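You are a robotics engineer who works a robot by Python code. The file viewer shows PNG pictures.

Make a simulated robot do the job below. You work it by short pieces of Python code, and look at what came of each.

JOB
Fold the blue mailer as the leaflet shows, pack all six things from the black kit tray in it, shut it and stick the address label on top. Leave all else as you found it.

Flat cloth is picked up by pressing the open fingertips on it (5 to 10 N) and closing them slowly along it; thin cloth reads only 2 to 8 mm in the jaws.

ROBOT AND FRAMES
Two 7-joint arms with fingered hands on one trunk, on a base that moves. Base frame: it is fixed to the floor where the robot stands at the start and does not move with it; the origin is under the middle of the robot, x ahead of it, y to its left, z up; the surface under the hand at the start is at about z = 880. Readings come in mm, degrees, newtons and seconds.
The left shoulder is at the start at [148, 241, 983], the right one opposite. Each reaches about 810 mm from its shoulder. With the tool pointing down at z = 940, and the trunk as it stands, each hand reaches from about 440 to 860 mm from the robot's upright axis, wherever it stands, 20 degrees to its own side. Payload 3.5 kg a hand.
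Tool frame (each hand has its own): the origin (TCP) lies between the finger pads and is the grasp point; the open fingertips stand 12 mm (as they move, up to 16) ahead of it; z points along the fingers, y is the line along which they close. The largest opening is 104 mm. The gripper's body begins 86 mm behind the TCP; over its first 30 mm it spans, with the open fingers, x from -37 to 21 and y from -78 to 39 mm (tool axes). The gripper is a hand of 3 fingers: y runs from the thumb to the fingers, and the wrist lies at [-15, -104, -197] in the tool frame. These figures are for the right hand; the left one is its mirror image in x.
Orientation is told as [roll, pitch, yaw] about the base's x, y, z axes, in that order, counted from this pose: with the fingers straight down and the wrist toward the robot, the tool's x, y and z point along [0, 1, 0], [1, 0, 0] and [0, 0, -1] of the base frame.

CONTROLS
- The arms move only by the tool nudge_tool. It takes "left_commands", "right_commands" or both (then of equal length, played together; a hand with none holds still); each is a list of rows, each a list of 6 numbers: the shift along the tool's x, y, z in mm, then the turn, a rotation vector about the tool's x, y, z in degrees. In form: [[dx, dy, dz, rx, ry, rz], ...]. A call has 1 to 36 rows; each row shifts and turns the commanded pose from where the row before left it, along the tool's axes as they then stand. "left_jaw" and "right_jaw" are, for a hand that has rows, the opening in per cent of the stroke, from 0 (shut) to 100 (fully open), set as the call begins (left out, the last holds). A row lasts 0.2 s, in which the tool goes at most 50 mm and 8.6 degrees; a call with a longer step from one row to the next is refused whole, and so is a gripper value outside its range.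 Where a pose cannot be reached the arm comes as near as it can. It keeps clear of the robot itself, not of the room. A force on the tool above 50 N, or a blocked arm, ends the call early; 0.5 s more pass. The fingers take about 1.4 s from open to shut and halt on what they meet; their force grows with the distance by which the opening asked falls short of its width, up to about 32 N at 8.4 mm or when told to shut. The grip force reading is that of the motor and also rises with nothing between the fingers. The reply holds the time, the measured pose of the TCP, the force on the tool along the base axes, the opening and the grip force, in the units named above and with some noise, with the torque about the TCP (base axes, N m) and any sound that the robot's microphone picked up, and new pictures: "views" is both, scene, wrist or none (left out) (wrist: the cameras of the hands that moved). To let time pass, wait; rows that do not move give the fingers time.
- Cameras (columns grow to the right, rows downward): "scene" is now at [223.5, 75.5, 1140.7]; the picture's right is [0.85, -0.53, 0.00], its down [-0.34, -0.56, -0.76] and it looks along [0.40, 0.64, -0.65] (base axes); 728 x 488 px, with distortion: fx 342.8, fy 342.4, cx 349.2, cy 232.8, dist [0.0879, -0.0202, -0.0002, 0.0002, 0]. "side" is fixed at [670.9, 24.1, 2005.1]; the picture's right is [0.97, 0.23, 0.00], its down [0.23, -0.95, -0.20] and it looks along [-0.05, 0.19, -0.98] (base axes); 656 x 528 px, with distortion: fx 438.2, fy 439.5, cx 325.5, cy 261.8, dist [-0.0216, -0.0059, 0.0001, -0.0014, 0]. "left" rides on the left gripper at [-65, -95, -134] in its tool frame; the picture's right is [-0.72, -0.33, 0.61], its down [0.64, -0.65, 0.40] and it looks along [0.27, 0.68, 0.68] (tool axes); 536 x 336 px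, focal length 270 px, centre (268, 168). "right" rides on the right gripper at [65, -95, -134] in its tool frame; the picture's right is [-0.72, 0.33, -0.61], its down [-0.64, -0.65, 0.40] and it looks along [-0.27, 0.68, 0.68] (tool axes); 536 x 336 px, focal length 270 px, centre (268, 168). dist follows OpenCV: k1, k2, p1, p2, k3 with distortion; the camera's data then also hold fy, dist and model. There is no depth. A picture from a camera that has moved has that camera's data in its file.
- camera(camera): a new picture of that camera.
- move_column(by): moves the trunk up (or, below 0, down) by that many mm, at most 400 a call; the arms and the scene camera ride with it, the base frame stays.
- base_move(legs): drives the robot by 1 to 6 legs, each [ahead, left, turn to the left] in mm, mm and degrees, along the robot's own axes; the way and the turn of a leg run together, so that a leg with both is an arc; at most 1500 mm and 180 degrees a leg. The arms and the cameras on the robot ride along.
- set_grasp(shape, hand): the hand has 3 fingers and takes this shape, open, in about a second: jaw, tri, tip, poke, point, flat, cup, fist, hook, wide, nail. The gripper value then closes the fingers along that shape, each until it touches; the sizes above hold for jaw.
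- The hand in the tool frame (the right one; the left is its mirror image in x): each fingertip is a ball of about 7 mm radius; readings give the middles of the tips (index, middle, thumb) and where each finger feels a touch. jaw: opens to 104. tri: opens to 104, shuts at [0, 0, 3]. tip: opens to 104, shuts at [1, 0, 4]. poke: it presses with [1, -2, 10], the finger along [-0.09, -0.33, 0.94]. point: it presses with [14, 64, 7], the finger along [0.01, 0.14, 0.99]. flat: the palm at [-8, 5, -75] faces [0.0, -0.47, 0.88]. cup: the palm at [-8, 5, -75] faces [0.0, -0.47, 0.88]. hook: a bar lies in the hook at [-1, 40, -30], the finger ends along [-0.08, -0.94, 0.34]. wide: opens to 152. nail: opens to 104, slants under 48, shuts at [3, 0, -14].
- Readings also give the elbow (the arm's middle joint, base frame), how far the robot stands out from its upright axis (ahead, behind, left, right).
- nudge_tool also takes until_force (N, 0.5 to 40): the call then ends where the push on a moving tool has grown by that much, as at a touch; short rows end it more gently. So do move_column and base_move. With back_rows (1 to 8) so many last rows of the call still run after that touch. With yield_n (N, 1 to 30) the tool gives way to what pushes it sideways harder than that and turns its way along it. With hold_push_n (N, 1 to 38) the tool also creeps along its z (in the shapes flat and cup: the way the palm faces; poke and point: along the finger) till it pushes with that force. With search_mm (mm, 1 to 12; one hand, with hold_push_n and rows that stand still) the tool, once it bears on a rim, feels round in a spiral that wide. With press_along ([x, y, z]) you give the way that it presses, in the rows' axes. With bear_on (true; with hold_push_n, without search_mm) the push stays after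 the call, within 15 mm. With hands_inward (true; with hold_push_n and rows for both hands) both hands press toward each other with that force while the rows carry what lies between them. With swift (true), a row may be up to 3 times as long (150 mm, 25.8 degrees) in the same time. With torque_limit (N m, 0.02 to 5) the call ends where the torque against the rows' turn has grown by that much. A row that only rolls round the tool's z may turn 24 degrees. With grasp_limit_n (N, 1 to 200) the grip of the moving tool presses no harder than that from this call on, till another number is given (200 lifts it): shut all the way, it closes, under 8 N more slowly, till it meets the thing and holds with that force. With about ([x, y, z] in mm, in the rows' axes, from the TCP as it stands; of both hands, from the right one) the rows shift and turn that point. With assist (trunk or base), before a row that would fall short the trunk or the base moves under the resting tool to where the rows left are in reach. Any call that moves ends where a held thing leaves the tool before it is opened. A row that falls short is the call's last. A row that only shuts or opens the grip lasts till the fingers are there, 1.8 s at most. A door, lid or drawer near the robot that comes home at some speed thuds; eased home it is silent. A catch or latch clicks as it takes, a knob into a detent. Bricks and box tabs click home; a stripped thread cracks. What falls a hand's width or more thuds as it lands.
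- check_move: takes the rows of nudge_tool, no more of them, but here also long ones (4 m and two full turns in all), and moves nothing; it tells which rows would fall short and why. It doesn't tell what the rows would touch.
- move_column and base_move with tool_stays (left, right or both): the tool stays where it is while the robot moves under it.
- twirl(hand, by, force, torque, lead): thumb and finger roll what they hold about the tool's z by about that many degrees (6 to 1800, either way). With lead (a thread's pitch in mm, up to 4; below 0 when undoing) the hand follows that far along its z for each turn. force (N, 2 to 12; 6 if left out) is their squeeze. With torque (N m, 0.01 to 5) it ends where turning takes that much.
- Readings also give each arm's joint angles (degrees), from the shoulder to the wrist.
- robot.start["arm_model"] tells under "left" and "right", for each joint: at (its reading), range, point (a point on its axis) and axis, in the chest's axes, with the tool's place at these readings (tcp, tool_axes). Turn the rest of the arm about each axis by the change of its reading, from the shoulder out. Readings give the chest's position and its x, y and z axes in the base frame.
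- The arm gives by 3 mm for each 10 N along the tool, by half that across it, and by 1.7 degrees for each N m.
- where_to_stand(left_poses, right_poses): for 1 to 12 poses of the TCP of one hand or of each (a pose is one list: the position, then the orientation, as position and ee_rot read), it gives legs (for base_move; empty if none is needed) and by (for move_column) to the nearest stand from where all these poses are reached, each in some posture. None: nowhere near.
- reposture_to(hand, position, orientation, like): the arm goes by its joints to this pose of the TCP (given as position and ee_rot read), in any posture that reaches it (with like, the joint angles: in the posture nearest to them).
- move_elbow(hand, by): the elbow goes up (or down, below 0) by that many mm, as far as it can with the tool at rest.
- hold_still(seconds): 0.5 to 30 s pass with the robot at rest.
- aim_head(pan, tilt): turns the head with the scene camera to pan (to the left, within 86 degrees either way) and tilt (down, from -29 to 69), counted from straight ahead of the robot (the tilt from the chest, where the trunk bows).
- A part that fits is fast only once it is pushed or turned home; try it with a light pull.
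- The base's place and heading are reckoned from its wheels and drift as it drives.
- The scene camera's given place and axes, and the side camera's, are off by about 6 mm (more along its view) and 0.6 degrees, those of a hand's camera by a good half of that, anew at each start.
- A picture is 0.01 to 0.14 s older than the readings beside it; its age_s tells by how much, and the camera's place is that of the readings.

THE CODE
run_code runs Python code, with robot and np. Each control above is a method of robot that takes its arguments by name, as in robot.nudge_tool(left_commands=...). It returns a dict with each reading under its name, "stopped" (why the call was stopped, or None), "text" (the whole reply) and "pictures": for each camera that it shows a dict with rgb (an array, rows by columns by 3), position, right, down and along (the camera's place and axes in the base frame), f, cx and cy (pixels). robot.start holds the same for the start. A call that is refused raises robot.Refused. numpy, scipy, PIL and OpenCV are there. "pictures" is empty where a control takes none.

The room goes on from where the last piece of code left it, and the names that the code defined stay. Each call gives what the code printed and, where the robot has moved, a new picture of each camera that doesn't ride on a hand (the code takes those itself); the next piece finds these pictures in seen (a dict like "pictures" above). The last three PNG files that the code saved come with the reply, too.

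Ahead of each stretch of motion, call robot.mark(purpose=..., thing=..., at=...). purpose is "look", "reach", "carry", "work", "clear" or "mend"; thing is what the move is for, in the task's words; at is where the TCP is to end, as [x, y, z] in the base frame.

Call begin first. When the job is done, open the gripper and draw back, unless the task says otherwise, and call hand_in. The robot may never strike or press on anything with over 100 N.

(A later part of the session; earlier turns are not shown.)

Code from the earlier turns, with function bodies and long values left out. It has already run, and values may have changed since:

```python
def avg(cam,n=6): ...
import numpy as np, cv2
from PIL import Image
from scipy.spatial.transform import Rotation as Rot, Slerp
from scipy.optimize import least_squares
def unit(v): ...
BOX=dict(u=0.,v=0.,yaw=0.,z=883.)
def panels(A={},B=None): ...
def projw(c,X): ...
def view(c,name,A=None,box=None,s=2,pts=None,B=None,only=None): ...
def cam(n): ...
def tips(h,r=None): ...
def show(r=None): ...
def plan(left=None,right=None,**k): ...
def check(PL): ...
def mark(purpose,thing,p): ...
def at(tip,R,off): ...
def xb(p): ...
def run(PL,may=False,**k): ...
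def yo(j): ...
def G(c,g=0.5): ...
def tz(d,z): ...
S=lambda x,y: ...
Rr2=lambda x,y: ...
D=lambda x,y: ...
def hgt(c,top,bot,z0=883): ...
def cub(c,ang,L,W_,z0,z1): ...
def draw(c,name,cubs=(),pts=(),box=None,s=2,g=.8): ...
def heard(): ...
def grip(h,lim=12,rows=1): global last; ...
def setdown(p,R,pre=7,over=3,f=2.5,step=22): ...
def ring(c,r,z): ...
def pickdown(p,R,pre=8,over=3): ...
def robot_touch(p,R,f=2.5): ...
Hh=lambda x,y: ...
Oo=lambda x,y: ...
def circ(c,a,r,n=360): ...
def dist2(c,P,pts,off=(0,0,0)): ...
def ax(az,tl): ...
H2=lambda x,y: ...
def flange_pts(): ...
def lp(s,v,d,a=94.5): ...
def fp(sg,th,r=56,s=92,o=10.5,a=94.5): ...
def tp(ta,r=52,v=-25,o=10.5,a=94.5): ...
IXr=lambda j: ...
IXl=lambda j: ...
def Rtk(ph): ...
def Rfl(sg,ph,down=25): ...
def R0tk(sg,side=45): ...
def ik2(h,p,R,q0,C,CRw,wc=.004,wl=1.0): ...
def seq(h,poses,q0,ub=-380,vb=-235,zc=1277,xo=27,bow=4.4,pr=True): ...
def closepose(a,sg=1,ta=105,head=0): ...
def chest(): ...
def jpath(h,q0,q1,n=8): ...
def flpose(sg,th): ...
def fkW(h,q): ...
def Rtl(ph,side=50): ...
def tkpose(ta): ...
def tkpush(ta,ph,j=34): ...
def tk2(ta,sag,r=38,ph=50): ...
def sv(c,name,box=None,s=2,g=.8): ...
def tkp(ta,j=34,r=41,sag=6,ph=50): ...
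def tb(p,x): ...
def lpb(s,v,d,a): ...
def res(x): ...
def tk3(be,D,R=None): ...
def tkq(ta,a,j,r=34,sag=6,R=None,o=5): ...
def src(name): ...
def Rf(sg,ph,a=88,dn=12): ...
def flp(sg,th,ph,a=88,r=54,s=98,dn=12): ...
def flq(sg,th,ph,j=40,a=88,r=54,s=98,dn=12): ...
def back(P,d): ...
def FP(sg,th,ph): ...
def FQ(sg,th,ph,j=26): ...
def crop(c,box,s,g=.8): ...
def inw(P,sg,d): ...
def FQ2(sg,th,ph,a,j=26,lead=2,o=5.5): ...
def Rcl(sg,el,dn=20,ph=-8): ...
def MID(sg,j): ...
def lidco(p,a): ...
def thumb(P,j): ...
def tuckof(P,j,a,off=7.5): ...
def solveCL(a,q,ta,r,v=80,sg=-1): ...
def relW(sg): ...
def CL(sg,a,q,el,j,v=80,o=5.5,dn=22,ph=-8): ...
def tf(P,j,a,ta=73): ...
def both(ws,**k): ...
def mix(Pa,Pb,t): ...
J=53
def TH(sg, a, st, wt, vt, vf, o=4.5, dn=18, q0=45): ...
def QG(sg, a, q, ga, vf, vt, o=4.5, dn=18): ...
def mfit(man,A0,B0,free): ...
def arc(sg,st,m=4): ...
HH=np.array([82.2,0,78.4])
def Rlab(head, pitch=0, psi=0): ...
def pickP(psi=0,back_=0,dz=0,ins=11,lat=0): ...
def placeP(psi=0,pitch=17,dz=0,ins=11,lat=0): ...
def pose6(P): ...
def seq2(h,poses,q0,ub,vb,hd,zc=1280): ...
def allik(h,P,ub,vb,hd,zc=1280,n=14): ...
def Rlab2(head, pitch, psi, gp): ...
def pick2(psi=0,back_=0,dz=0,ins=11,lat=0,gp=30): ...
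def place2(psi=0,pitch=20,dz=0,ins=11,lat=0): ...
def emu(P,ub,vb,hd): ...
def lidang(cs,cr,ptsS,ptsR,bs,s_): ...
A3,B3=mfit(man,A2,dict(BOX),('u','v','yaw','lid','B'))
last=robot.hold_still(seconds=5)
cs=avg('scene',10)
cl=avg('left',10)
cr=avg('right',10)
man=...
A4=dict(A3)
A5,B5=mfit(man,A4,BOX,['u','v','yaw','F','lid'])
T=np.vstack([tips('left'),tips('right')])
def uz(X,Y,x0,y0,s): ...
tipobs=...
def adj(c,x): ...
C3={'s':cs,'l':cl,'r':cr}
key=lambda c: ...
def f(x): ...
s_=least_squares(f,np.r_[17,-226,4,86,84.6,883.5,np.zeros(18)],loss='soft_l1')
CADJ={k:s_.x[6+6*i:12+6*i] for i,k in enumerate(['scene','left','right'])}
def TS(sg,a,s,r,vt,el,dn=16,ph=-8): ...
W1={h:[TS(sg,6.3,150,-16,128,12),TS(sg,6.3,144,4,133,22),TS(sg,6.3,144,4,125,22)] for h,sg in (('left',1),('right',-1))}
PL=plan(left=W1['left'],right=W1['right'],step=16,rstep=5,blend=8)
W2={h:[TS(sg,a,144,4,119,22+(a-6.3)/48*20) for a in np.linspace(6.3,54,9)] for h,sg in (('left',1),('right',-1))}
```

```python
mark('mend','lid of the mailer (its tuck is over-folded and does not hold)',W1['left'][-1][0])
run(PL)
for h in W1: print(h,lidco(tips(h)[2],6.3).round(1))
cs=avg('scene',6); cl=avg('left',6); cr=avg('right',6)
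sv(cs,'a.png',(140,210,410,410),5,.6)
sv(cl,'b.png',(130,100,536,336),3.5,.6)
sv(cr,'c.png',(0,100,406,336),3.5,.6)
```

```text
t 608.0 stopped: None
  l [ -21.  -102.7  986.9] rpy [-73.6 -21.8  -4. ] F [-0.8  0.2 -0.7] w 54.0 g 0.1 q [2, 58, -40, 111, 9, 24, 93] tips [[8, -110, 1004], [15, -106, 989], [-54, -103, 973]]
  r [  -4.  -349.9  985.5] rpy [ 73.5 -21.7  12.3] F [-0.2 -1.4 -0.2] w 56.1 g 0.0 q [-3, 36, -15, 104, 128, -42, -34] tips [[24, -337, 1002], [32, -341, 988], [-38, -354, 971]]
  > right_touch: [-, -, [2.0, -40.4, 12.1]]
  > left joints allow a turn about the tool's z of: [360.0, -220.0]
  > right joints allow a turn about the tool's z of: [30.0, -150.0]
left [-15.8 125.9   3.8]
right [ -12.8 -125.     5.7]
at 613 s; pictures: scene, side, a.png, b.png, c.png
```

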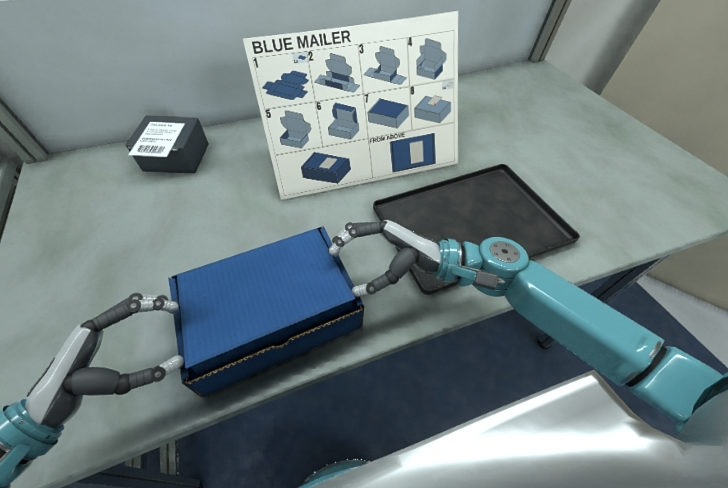

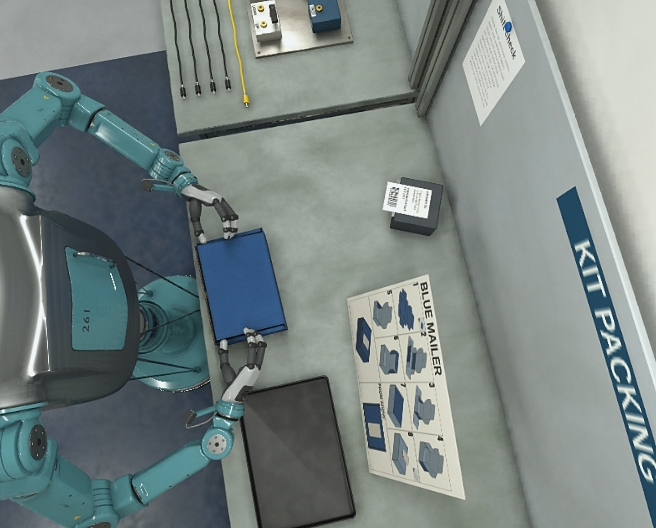

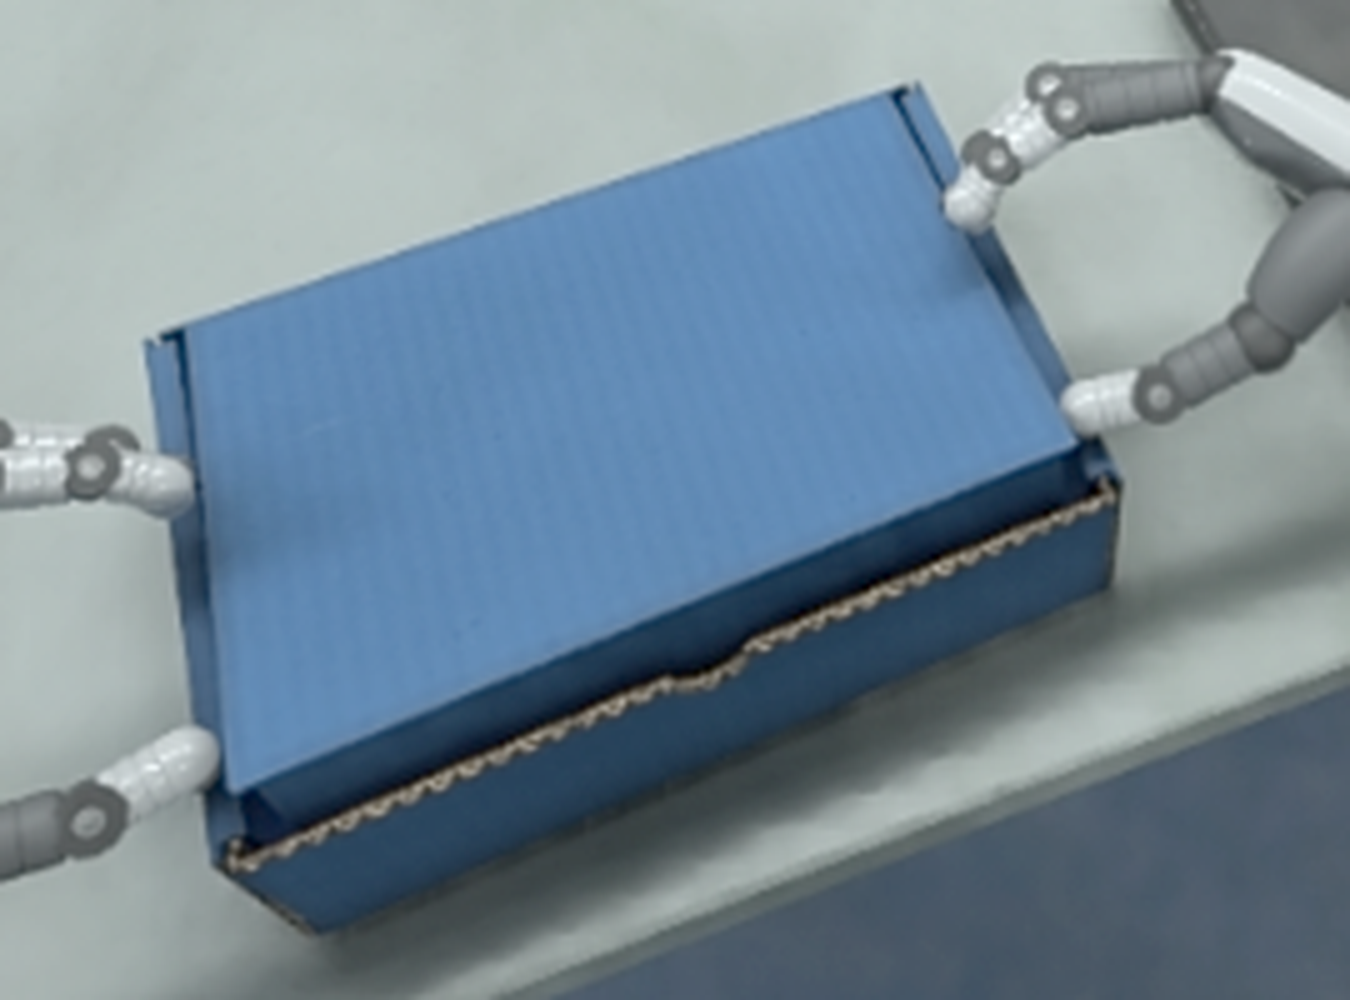

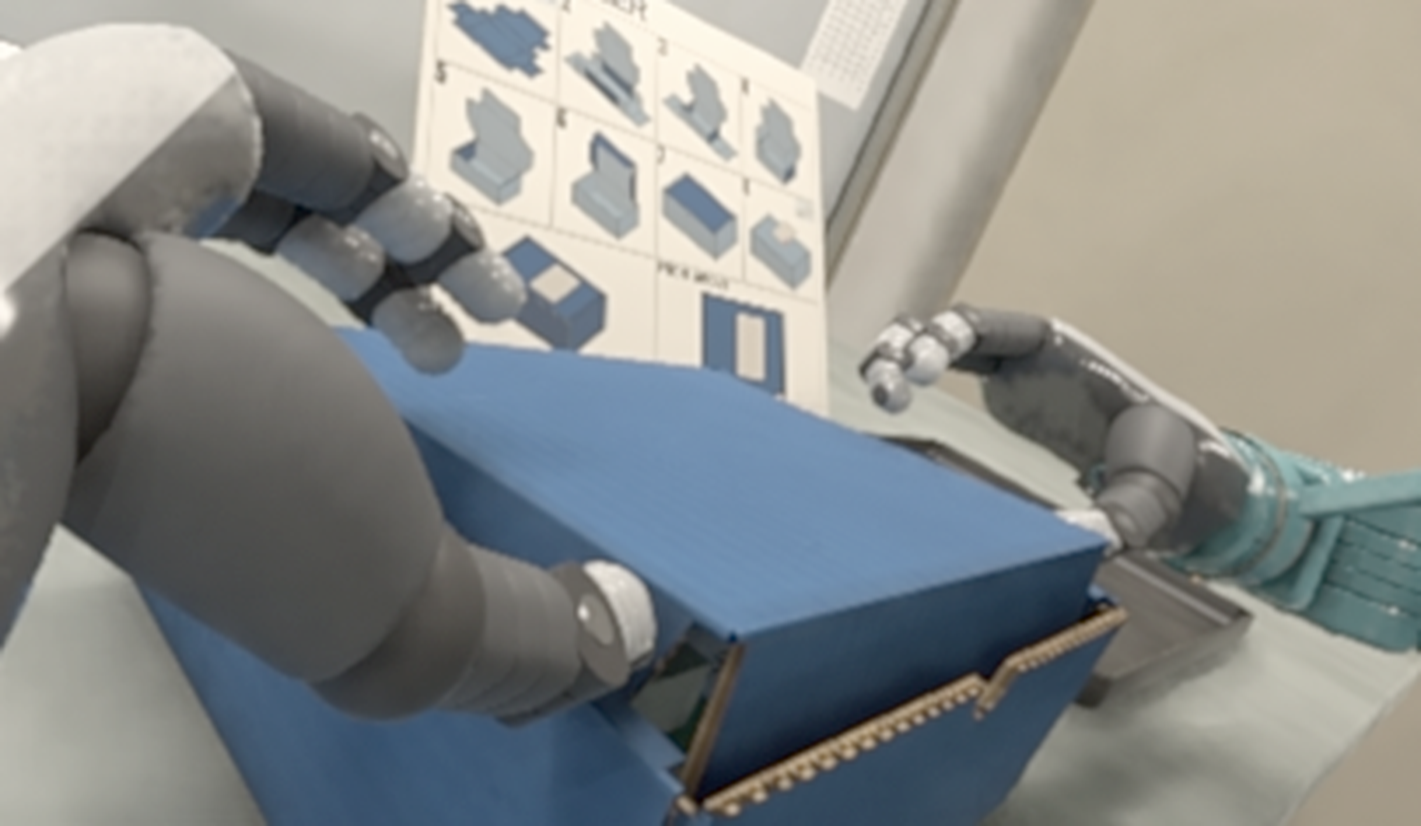

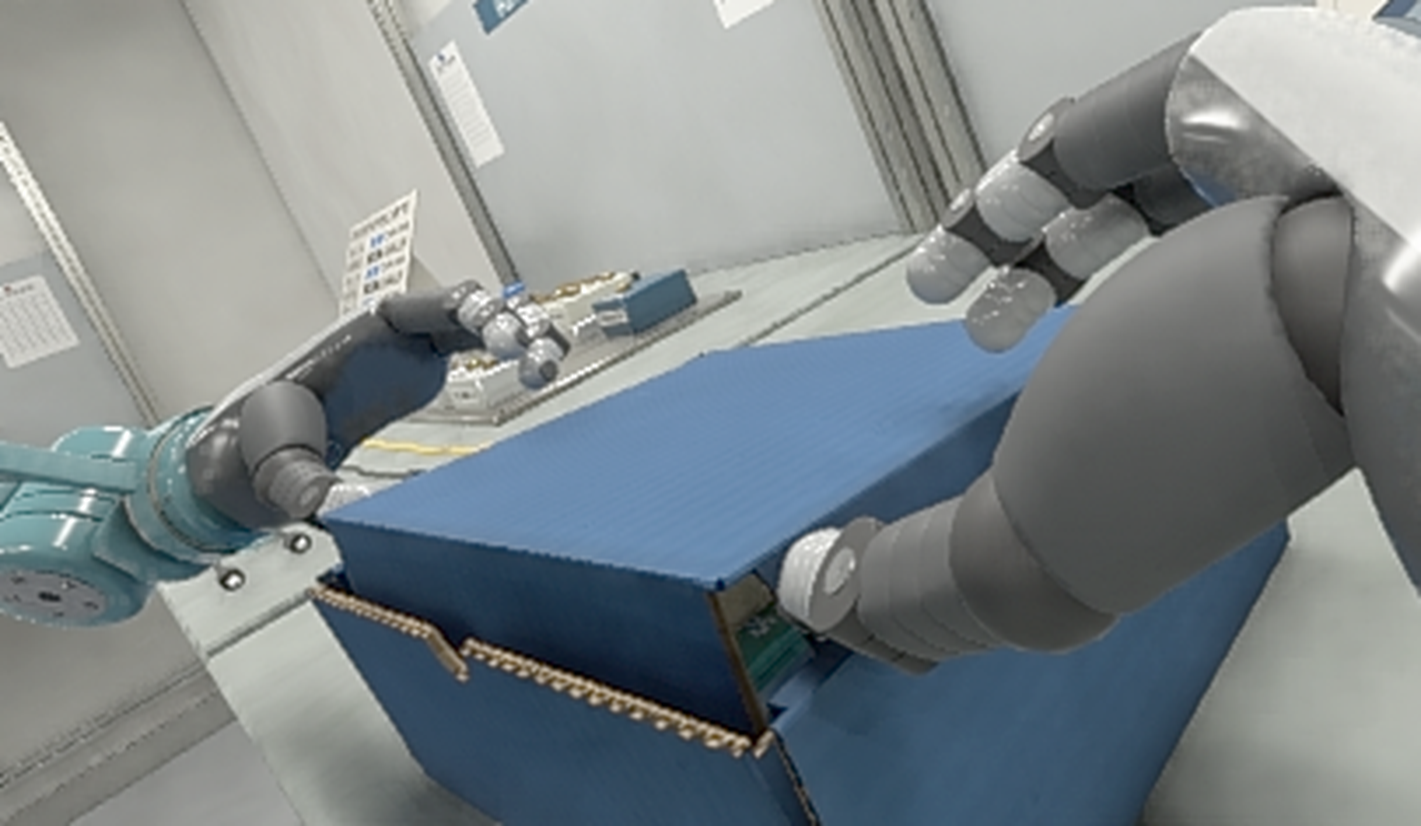

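```python
VT={'left':121.,'right':122.}; RR={'left':4,'right':3}; SS={'left':145,'right':143}
PL=plan(left=[TS(1,6.3,SS['left'],RR['left'],VT['left'],22)],right=[TS(-1,6.3,SS['right'],RR['right'],VT['right'],22)],n=3,ease=False)
for h in PL: PL[h]=PL[h]+[PL[h][-1]]*2
run(PL,may=True)
for h in W1: print(h,lidco(tips(h)[2],6.3).round(1))
```

```text
t 614.8 stopped: None
  l [ -22.3 -106.9  986. ] rpy [-73.3 -21.7  -4.3] F [0.3 3.7 0.7] w 55.6 g 0.1 q [2, 57, -41, 111, 9, 24, 93] tips [[7, -115, 1003], [13, -110, 988], [-55, -107, 972]]
  r [  -3.3 -348.8  986.9] rpy [ 73.6 -21.7  12.5] F [ 0.6 -5.6 -1.3] w 56.0 g 0.0 q [-2, 37, -17, 104, 130, -41, -35] tips [[24, -336, 1003], [33, -340, 989], [-36, -353, 972]]
  > left_mean force: [-1.18, 3.4, 0.84]
  > left_touch: [-, -, [-3.9, -39.3, 11.9]]
  > right_mean force: [1.27, -3.94, -0.25]
  > right_touch: [-, -, [0.8, -37.3, 10.6]]
  > left joints allow a turn about the tool's z of: [360.0, -210.0]
  > right joints allow a turn about the tool's z of: [30.0, -150.0]
left [-13.9 122.1   5.1]
right [ -15.1 -124.3    4.6]
at 615 s; pictures: scene, side
```

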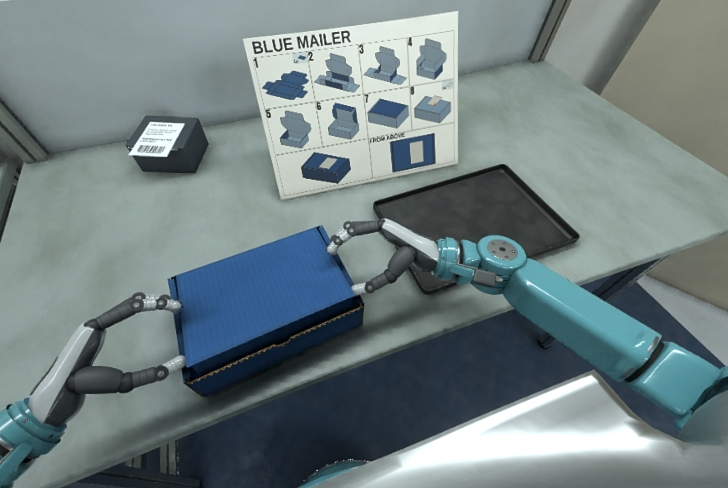

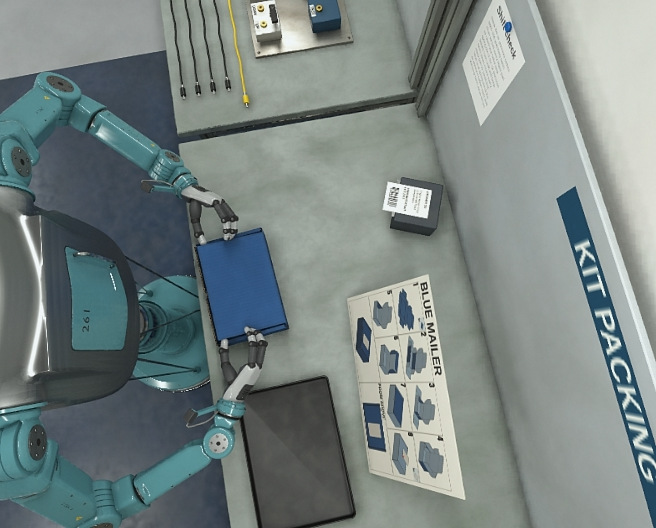

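```python
VT={'left':119.5,'right':120.5}
SG={'left':1,'right':-1}
lift=lambda h,a:TS(SG[h],a,SS[h],RR[h],VT[h],22+(a-6.3)/48*14)
Wa_={h:[lift(h,a) for a in np.linspace(6.3,32,6)] for h in SG}; Wb_={h:[lift(h,a) for a in np.linspace(32,54,5)] for h in SG}
ok=check(plan(left=Wa_['left']+Wb_['left'],right=Wa_['right']+Wb_['right'],step=8,rstep=3))
PL=plan(left=Wa_['left'],right=Wa_['right'],step=7,rstep=3)
if ok:
    mark('mend','lid of the mailer',Wb_['left'][-1][0])
    for h in PL: PL[h]=[Wa_[h][0]]+PL[h]
    run(PL,may=True)
    for h in SG: print(h,lidco(tips(h)[2],32).round(1))
    sv(cam('scene'),'a.png',(120,180,420,410),4,.6)
    im=np.hstack([G(cam('left'),.7),G(cam('right'),.7)]); Image.fromarray(im).resize((1608,504),Image.LANCZOS).save('c.png')
```

```text
check(19 rows): every row is in reach
t 619.1 stopped: None
  l [  -4.7 -107.2 1052.2] rpy [-73.6 -29.4  -4.1] F [-0.9  3.8 -1.5] w 54.9 g 0.0 q [4, 60, -36, 118, 11, 22, 92] tips [[22, -115, 1073], [30, -111, 1059], [-36, -108, 1034]]
  r [  15.7 -345.9 1051.6] rpy [ 73.5 -28.8  12.6] F [-0.1 -3.   0.2] w 56.5 g 0.1 q [2, 38, -14, 110, 128, -39, -31] tips [[41, -334, 1071], [51, -337, 1058], [-16, -349, 1033]]
  > left_touch: [-, -, [-1.1, -37.5, 10.4]]
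  > right_touch: [-, -, [1.2, -35.1, 9.9]]
  > left joints allow a turn about the tool's z of: [360.0, -210.0]
  > right joints allow a turn about the tool's z of: [30.0, -160.0]
left [-14.2 120.    4.3]
right [ -15.7 -121.6    3.9]
at 619 s; pictures: scene, side, a.png, c.png
```

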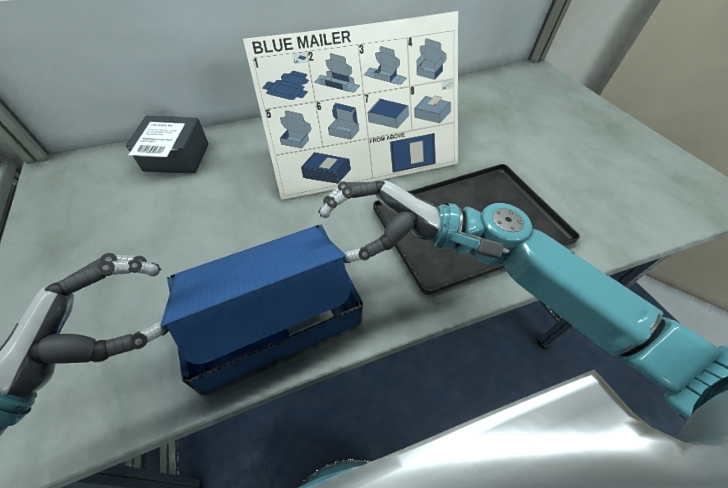

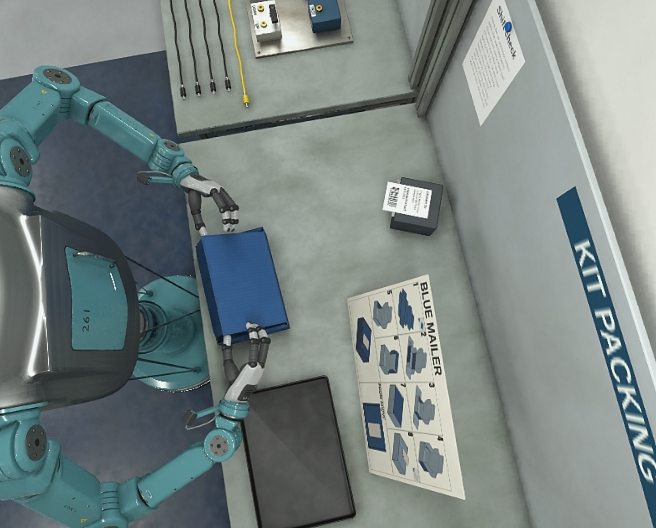

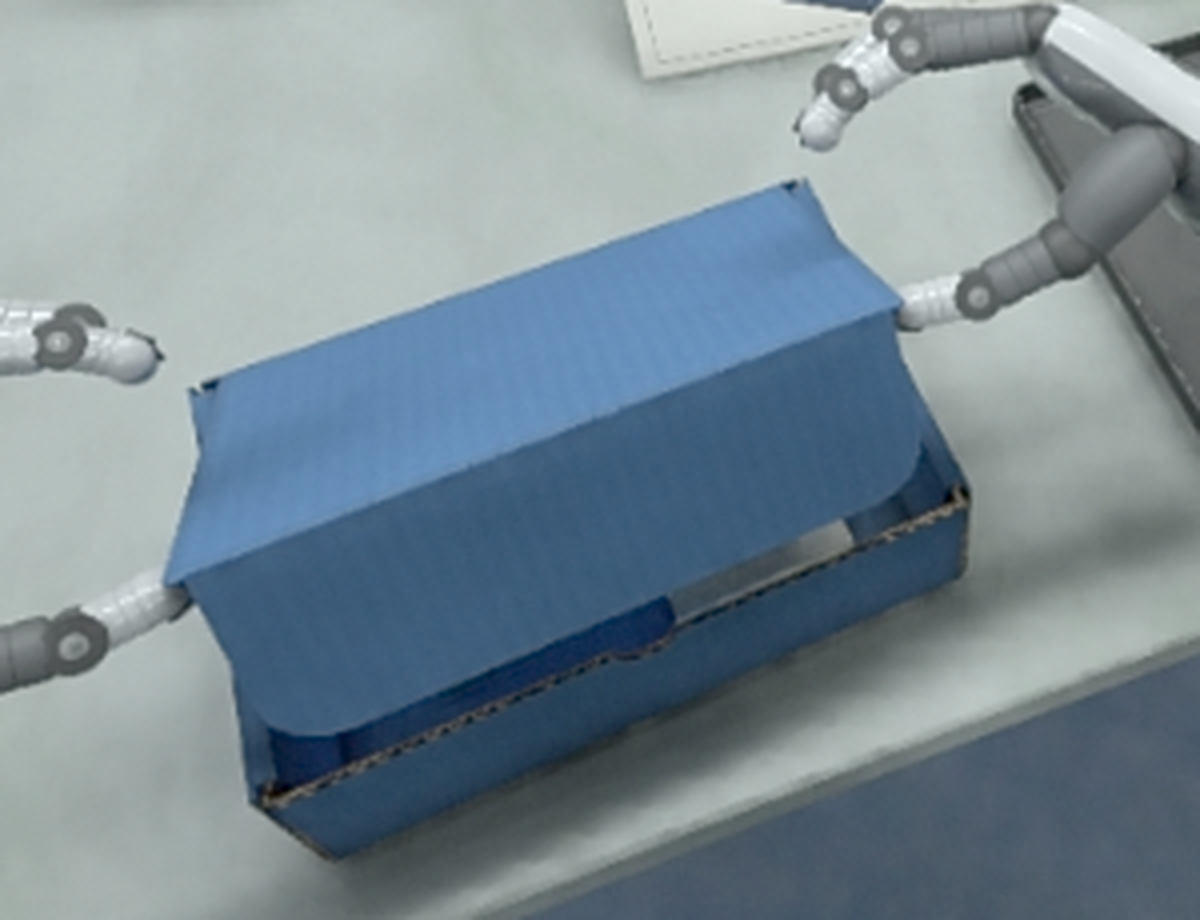

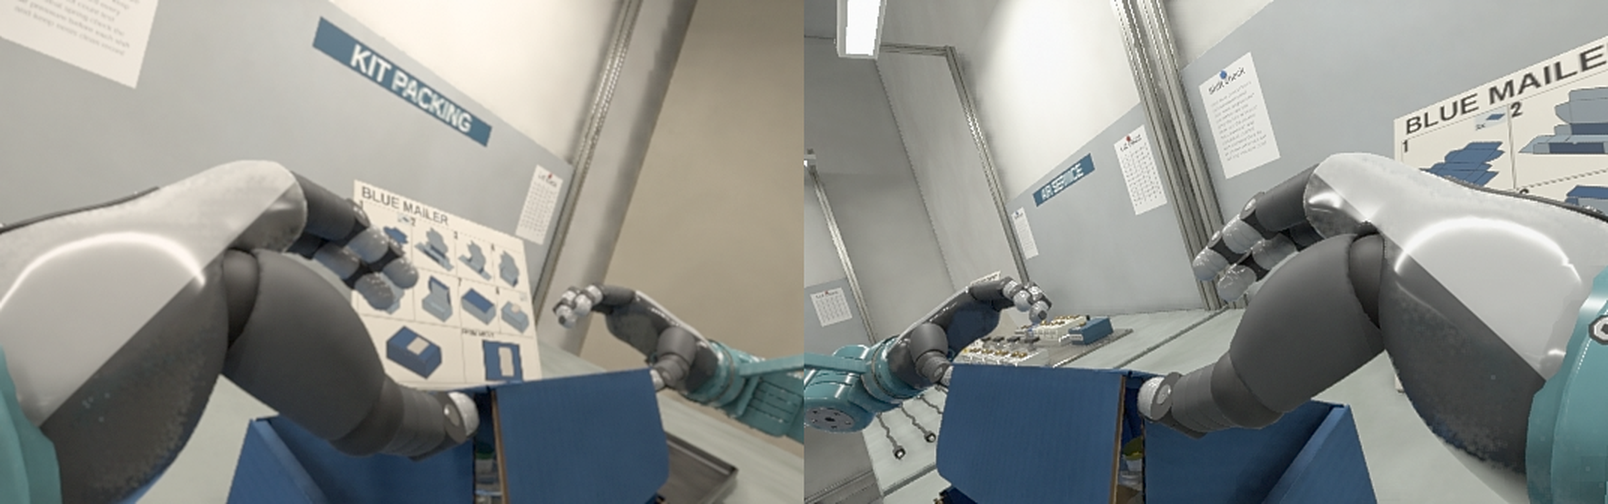

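```python
cs=adj(cam('scene'),CADJ['scene'])
def tfit(c,corn,tipl,A0,free=('lid','tuck')):
    # lid's front corners and two points on the tuck's tip edge
    def un(x):
        a=dict(A0); b=dict(BOX)
        for k_,v_ in zip(free,x): (b if k_ in b else a)[k_]=v_
        return a,b
    def f(x):
        a,b=un(x); PP=panels(a,b); o=[]
        for loc,q_ in zip(((318,114),(318,-114)),corn):
            if q_ is not None: o+=list(projw(c,(PP['lid'][0]@np.r_[loc,0,1])[:3])[0]-q_)
        e=projw(c,np.array([(PP['tuck'][0]@np.r_[390,y,0,1])[:3] for y in (90,-90)])); t=unit(e[1]-e[0]); nn=np.array([t[1],-t[0]])
        o+=[(np.array(q_)-e[0])@nn for q_ in tipl]; return np.array(o)
    s_=least_squares(f,[BOX[k_] if k_ in BOX else A0[k_] for k_ in free]); a,b=un(s_.x); print('a=%.1f'%(180-a['B']-a['lid']),{k_:round(float(v_),1) for k_,v_ in zip(free,s_.x)},s_.fun.round(1)); return a,b
A8,_=tfit(cs,[uz(168,583,120,180,4),uz(903,305,120,180,4)],[uz(360,731,120,180,4),uz(850,507,120,180,4)],dict(A5,lid=58,tuck=88))
PL=plan(left=Wb_['left'],right=Wb_['right'],step=9,rstep=3)
run(PL,may=True)
last=robot.hold_still(seconds=4); show()
for h in SG: print(h,lidco(tips(h)[2],54).round(1))
sv(cam('scene'),'a.png',(120,150,420,410),4,.6)
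im=np.hstack([G(cam('left'),.7),G(cam('right'),.7)]); Image.fromarray(im).resize((1608,504),Image.LANCZOS).save('c.png')
```

```text
a=33.8 {'lid': 56.7, 'tuck': 97.9} [-1.4 -0.4  2.2  0.6 -2.5  2.8]
t 621.3 stopped: None
  l [  29.1 -103.8 1095.7] rpy [-73.6 -35.9  -3.9] F [-0.8  3.5  0.2] w 54.3 g 0.0 q [13, 59, -36, 116, 10, 22, 94] tips [[53, -111, 1120], [63, -107, 1107], [2, -105, 1074]]
  r [  49.2 -341.6 1095.7] rpy [ 73.3 -35.4  12.9] F [-1.6 -3.   1.2] w 55.2 g 0.2 q [11, 36, -15, 107, 129, -40, -32] tips [[72, -330, 1119], [84, -333, 1107], [21, -345, 1075]]
  > left_touch: [-, -, [-0.2, -36.2, 10.0]]
  > right_touch: [-, -, [0.5, -35.9, 9.8]]
  > left joints allow a turn about the tool's z of: [360.0, -210.0]
  > right joints allow a turn about the tool's z of: [30.0, -150.0]
t 625.5 stopped: None
  l [  29.3 -104.  1095.7] rpy [-73.6 -35.8  -3.9] F [-0.2  3.4 -0.6] w 55.1 g 0.0 q [13, 59, -36, 116, 10, 22, 94] tips [[54, -111, 1119], [63, -107, 1107], [1, -105, 1074]]
  r [  49.5 -341.5 1095.5] rpy [ 73.3 -35.6  12.8] F [-0.6 -2.8  0.3] w 54.5 g 0.0 q [11, 36, -15, 107, 129, -40, -32] tips [[72, -330, 1118], [84, -333, 1106], [21, -346, 1074]]
  > left_mean force: [-1.96, 3.42, -0.65]
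  > left_touch: [-, -, [-0.7, -35.9, 9.9]]
  > right_mean force: [1.06, -3.43, 0.42]
  > right_touch: [-, -, [1.8, -37.6, 10.5]]
left [-15.1 120.2   5.2]
right [ -16.  -121.8    3.3]
at 626 s; pictures: scene, side, a.png, c.png
```

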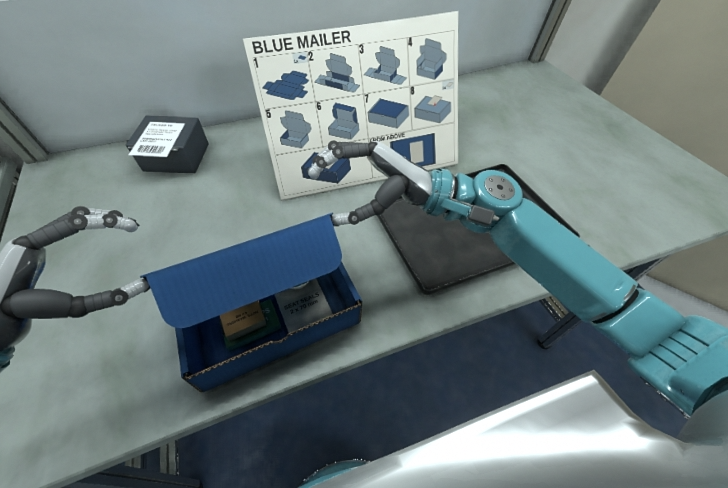

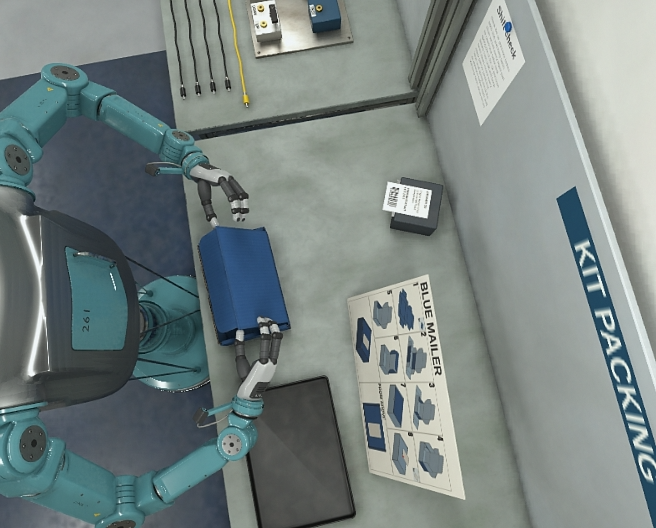

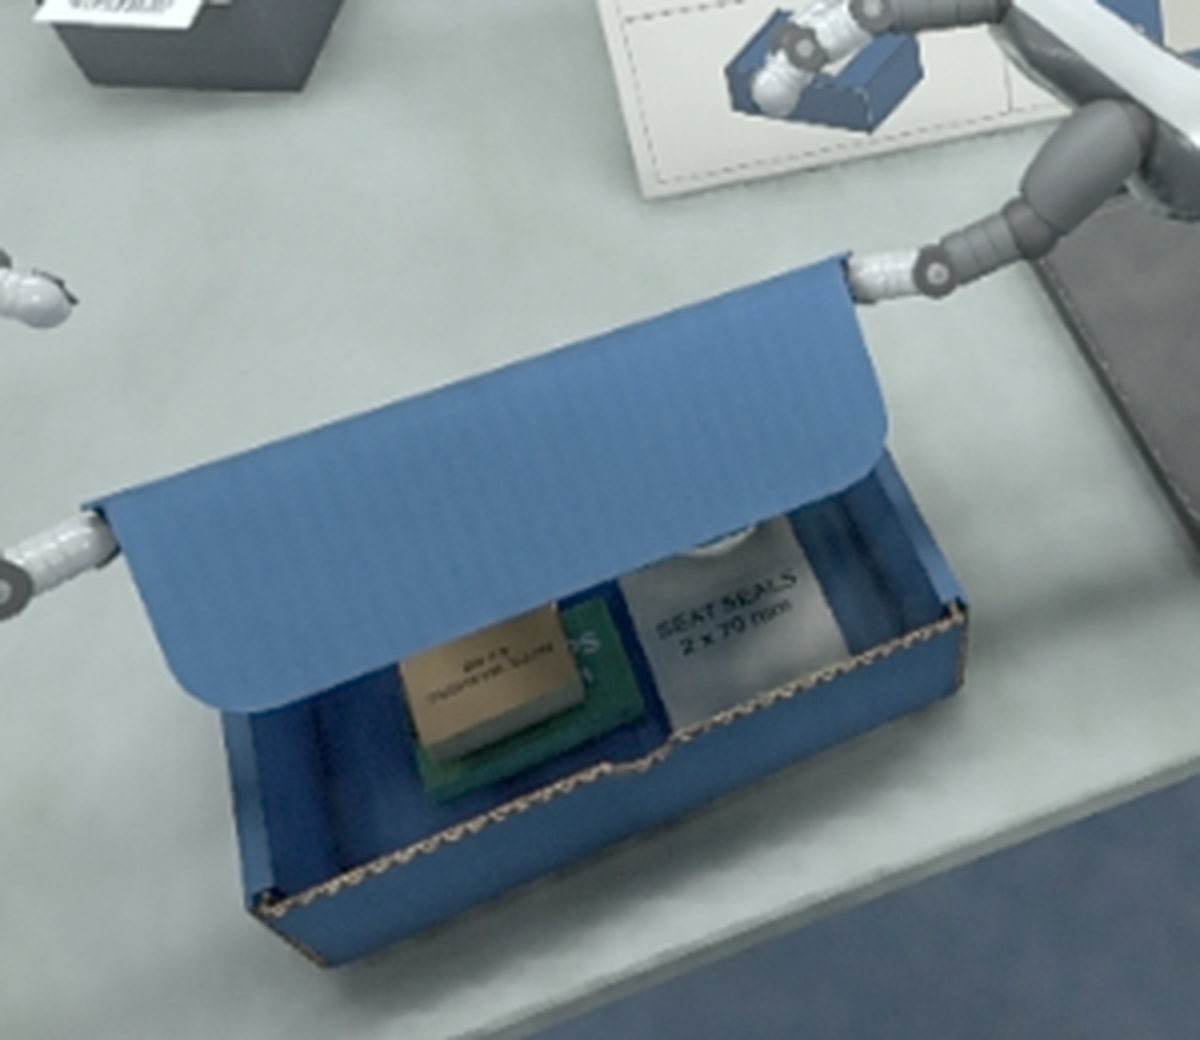

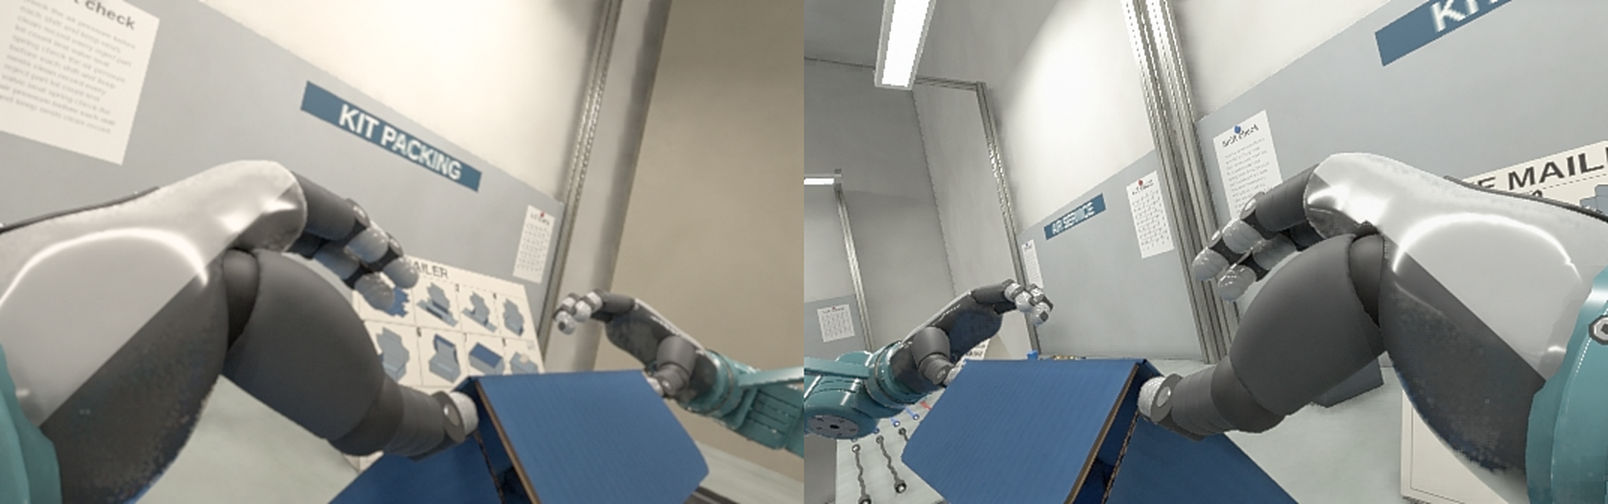

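```python
cs=adj(cam('scene'),CADJ['scene'])
A8,B8=tfit(cs,[uz(82,507,120,150,4),uz(850,253,120,150,4)],[uz(300,700,120,150,4),uz(800,508,120,150,4)],dict(A5,lid=35,tuck=95),free=('lid','tuck','v','yaw'))
Wr={h:[TS(SG[h],53,145,5,131,36),TS(SG[h],46,147,38,136,42)] for h in SG}
PL=plan(left=Wr['left'],right=Wr['right'],step=12,rstep=4,blend=5)
if check(PL):
    run(PL,may=True)
    cs=adj(avg('scene',3),CADJ['scene']); cl=adj(avg('left',3),CADJ['left']); cr=adj(avg('right',3),CADJ['right'])
    sv(cs,'a.png',(120,150,420,410),4,.6); sv(cl,'b.png',(136,100,536,336),3,.6); sv(cr,'c.png',(0,100,400,336),3,.6)
```

```text
a=55.5 {'lid': 35.0, 'tuck': 98.8, 'v': -223.5, 'yaw': 5.0} [-1.   0.2  1.4 -0.4  0.1 -0.1]
check(7 rows): every row is in reach
t 627.5 stopped: None
  l [ -14.8  -92.8 1064.9] rpy [-73.6 -42.1  -4.1] F [ 0.7 -0.7 -0.1] w 55.0 g 0.1 q [-2, 57, -28, 115, 7, 32, 84] tips [[7, -100, 1091], [18, -96, 1080], [-41, -94, 1040]]
  r [   4.4 -360.  1064.2] rpy [ 73.6 -41.4  12.3] F [1.4 0.6 0. ] w 54.8 g 0.1 q [-2, 32, -6, 108, 133, -49, -46] tips [[25, -349, 1090], [38, -352, 1079], [-22, -363, 1040]]
  > left joints allow a turn about the tool's z of: [360.0, -220.0]
  > right joints allow a turn about the tool's z of: [40.0, -150.0]
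at 627 s; pictures: scene, side, a.png, b.png, c.png
```

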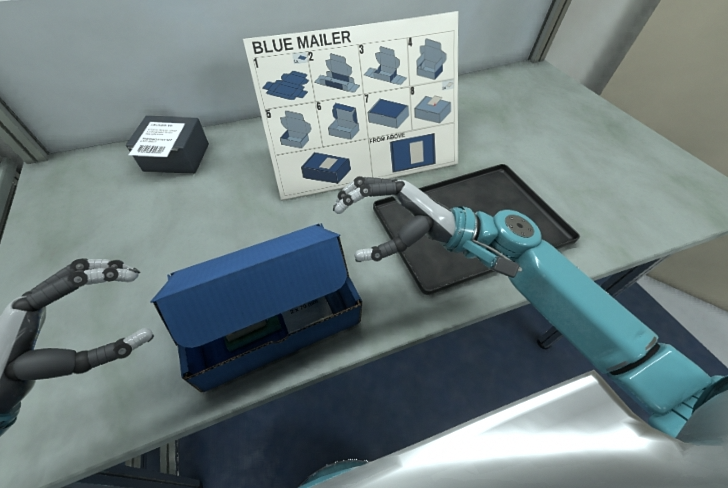

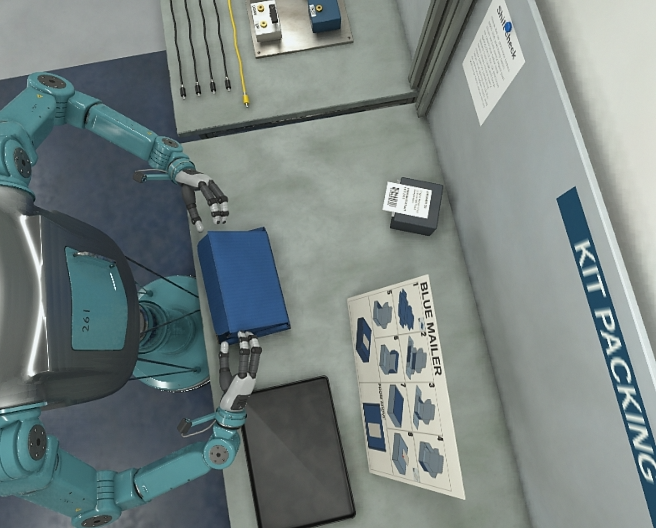

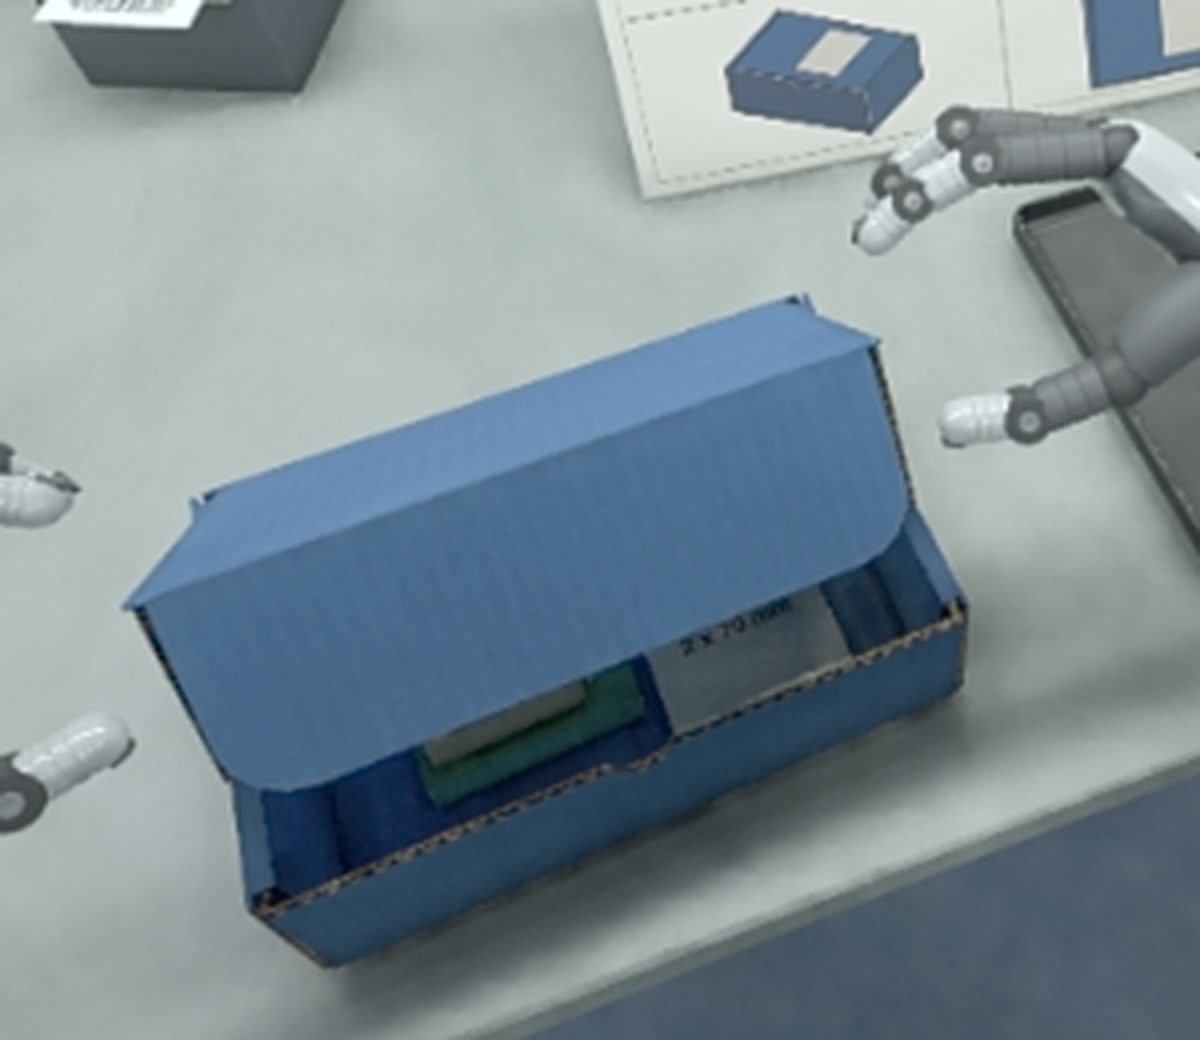

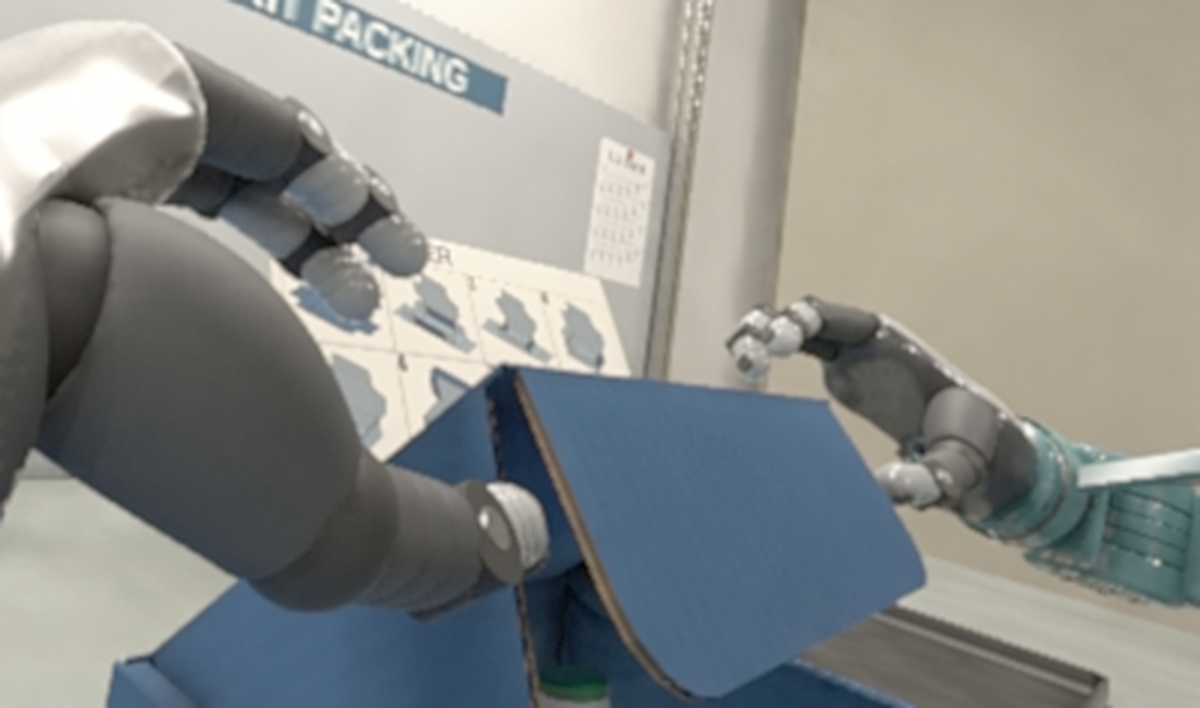

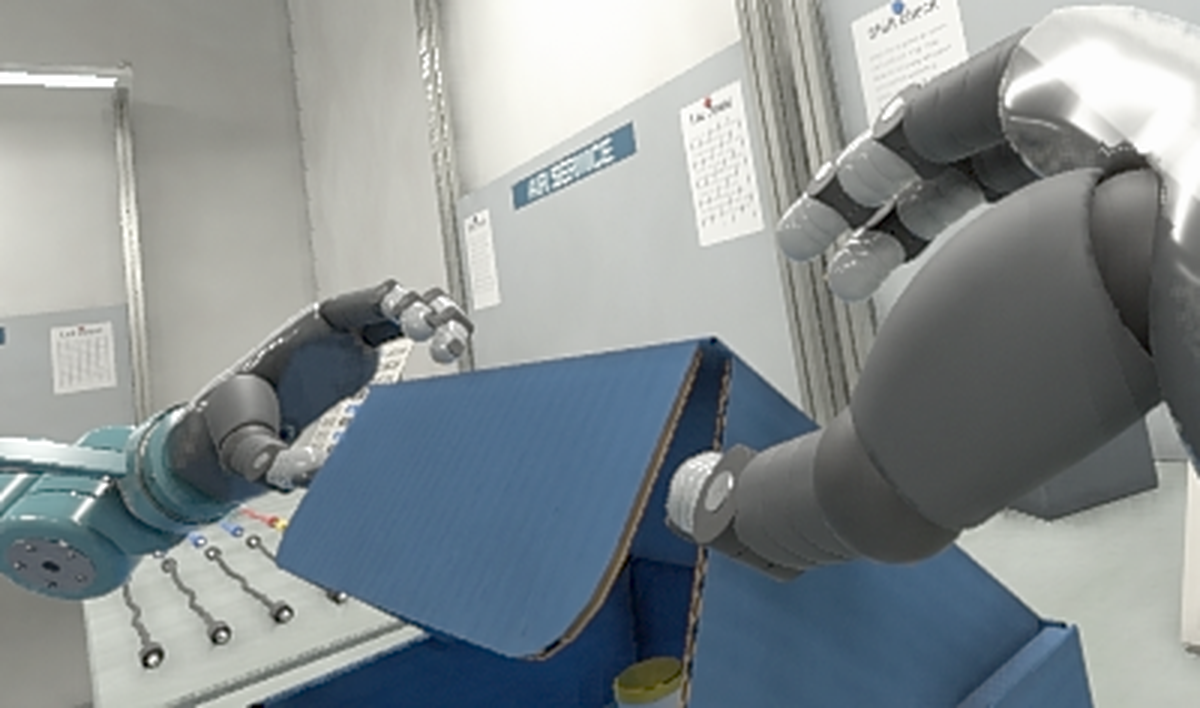

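```python
def lfit(pts,lines,A0,B0,free):
    def un(x):
        a=dict(A0); b=dict(B0)
        for k_,v_ in zip(free,x): (b if k_ in b else a)[k_]=v_
        return a,b
    def f(x):
        a,b=un(x); PP=panels(a,b); o=[]; X=lambda n,l:(PP[n][0]@np.r_[l,0,1])[:3]
        for c,n_,loc,q_ in pts: o+=list(projw(c,X(n_,loc))[0]-q_)
        for c,n_,l0,l1,qs in lines:
            e=projw(c,np.array([X(n_,l0),X(n_,l1)])); t=unit(e[1]-e[0]); nn=np.array([t[1],-t[0]]); o+=[(np.array(q_)-e[0])@nn for q_ in qs]
        return np.array(o)
    s_=least_squares(f,[B0[k_] if k_ in B0 else A0[k_] for k_ in free],loss='soft_l1'); a,b=un(s_.x); print('a=%.1f'%(180-a['B']-a['lid']),{k_:round(float(v_),1) for k_,v_ in zip(free,s_.x)},s_.fun.round(1)); return a,b
S=lambda X,Y:uz(X,Y,120,150,4); Lc=lambda X,Y:uz(X,Y,136,100,3); Rc=lambda X,Y:uz(X,Y,0,100,3)
pts=[(cs,'lid',(318,114),S(122,607)),(cs,'lid',(318,-114),S(880,342)),(cs,'SL',(81,203),S(192,498)),(cs,'SR',(81,-203),S(806,294)),(cs,'F',(-159.5,122),S(262,912)),(cs,'F',(-159.5,-122),S(962,618)),
(cl,'lid',(318,114),Lc(506,367)),(cr,'lid',(318,-114),Rc(714,340)),(cl,'tuck',(318,-110),Lc(828,402)),(cr,'tuck',(318,110),Rc(372,386))]
lines=[(cs,'tuck',(390,90),(390,-90),[S(330,781),S(830,572)]),(cl,'tuck',(318,110),(375,110),[Lc(520,382),Lc(590,560)]),(cr,'tuck',(318,-110),(375,-110),[Rc(698,355),Rc(625,560)]),
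(cl,'dL',(311,113),(287,183),[Lc(490,392),Lc(532,690)]),(cr,'dR',(311,-113),(287,-183),[Rc(730,364),Rc(687,695)])]
A8,B8=lfit(pts,lines,dict(A5,lid=47,tuck=95),BOX,['u','v','yaw','lid','tuck'])
view(cl,'b.png',A8,(136,100,536,336),3,pts=tips('left'),B=B8,only=['lid','tuck','dL']);view(cr,'c.png',A8,(0,100,400,336),3,pts=tips('right'),B=B8,only=['lid','tuck','dR']);
```

```text
a=42.6 {'u': 24.6, 'v': -222.7, 'yaw': 5.0, 'lid': 47.9, 'tuck': 96.9} [ 0.2 -0.5 -0.2 -1.1  0.  -0.5 -1.4 -0.6 -0.2 -0.5 -0.4 -1.9  0.4  1.
 -0.4  0.2 -0.6  0.6  1.4  0.6 -1.7 -0.3 -0.6 -0.1  0.2  0.4  0.2 -1.3
  0.3  0.9]
at 627 s; pictures: b.png, c.png
```

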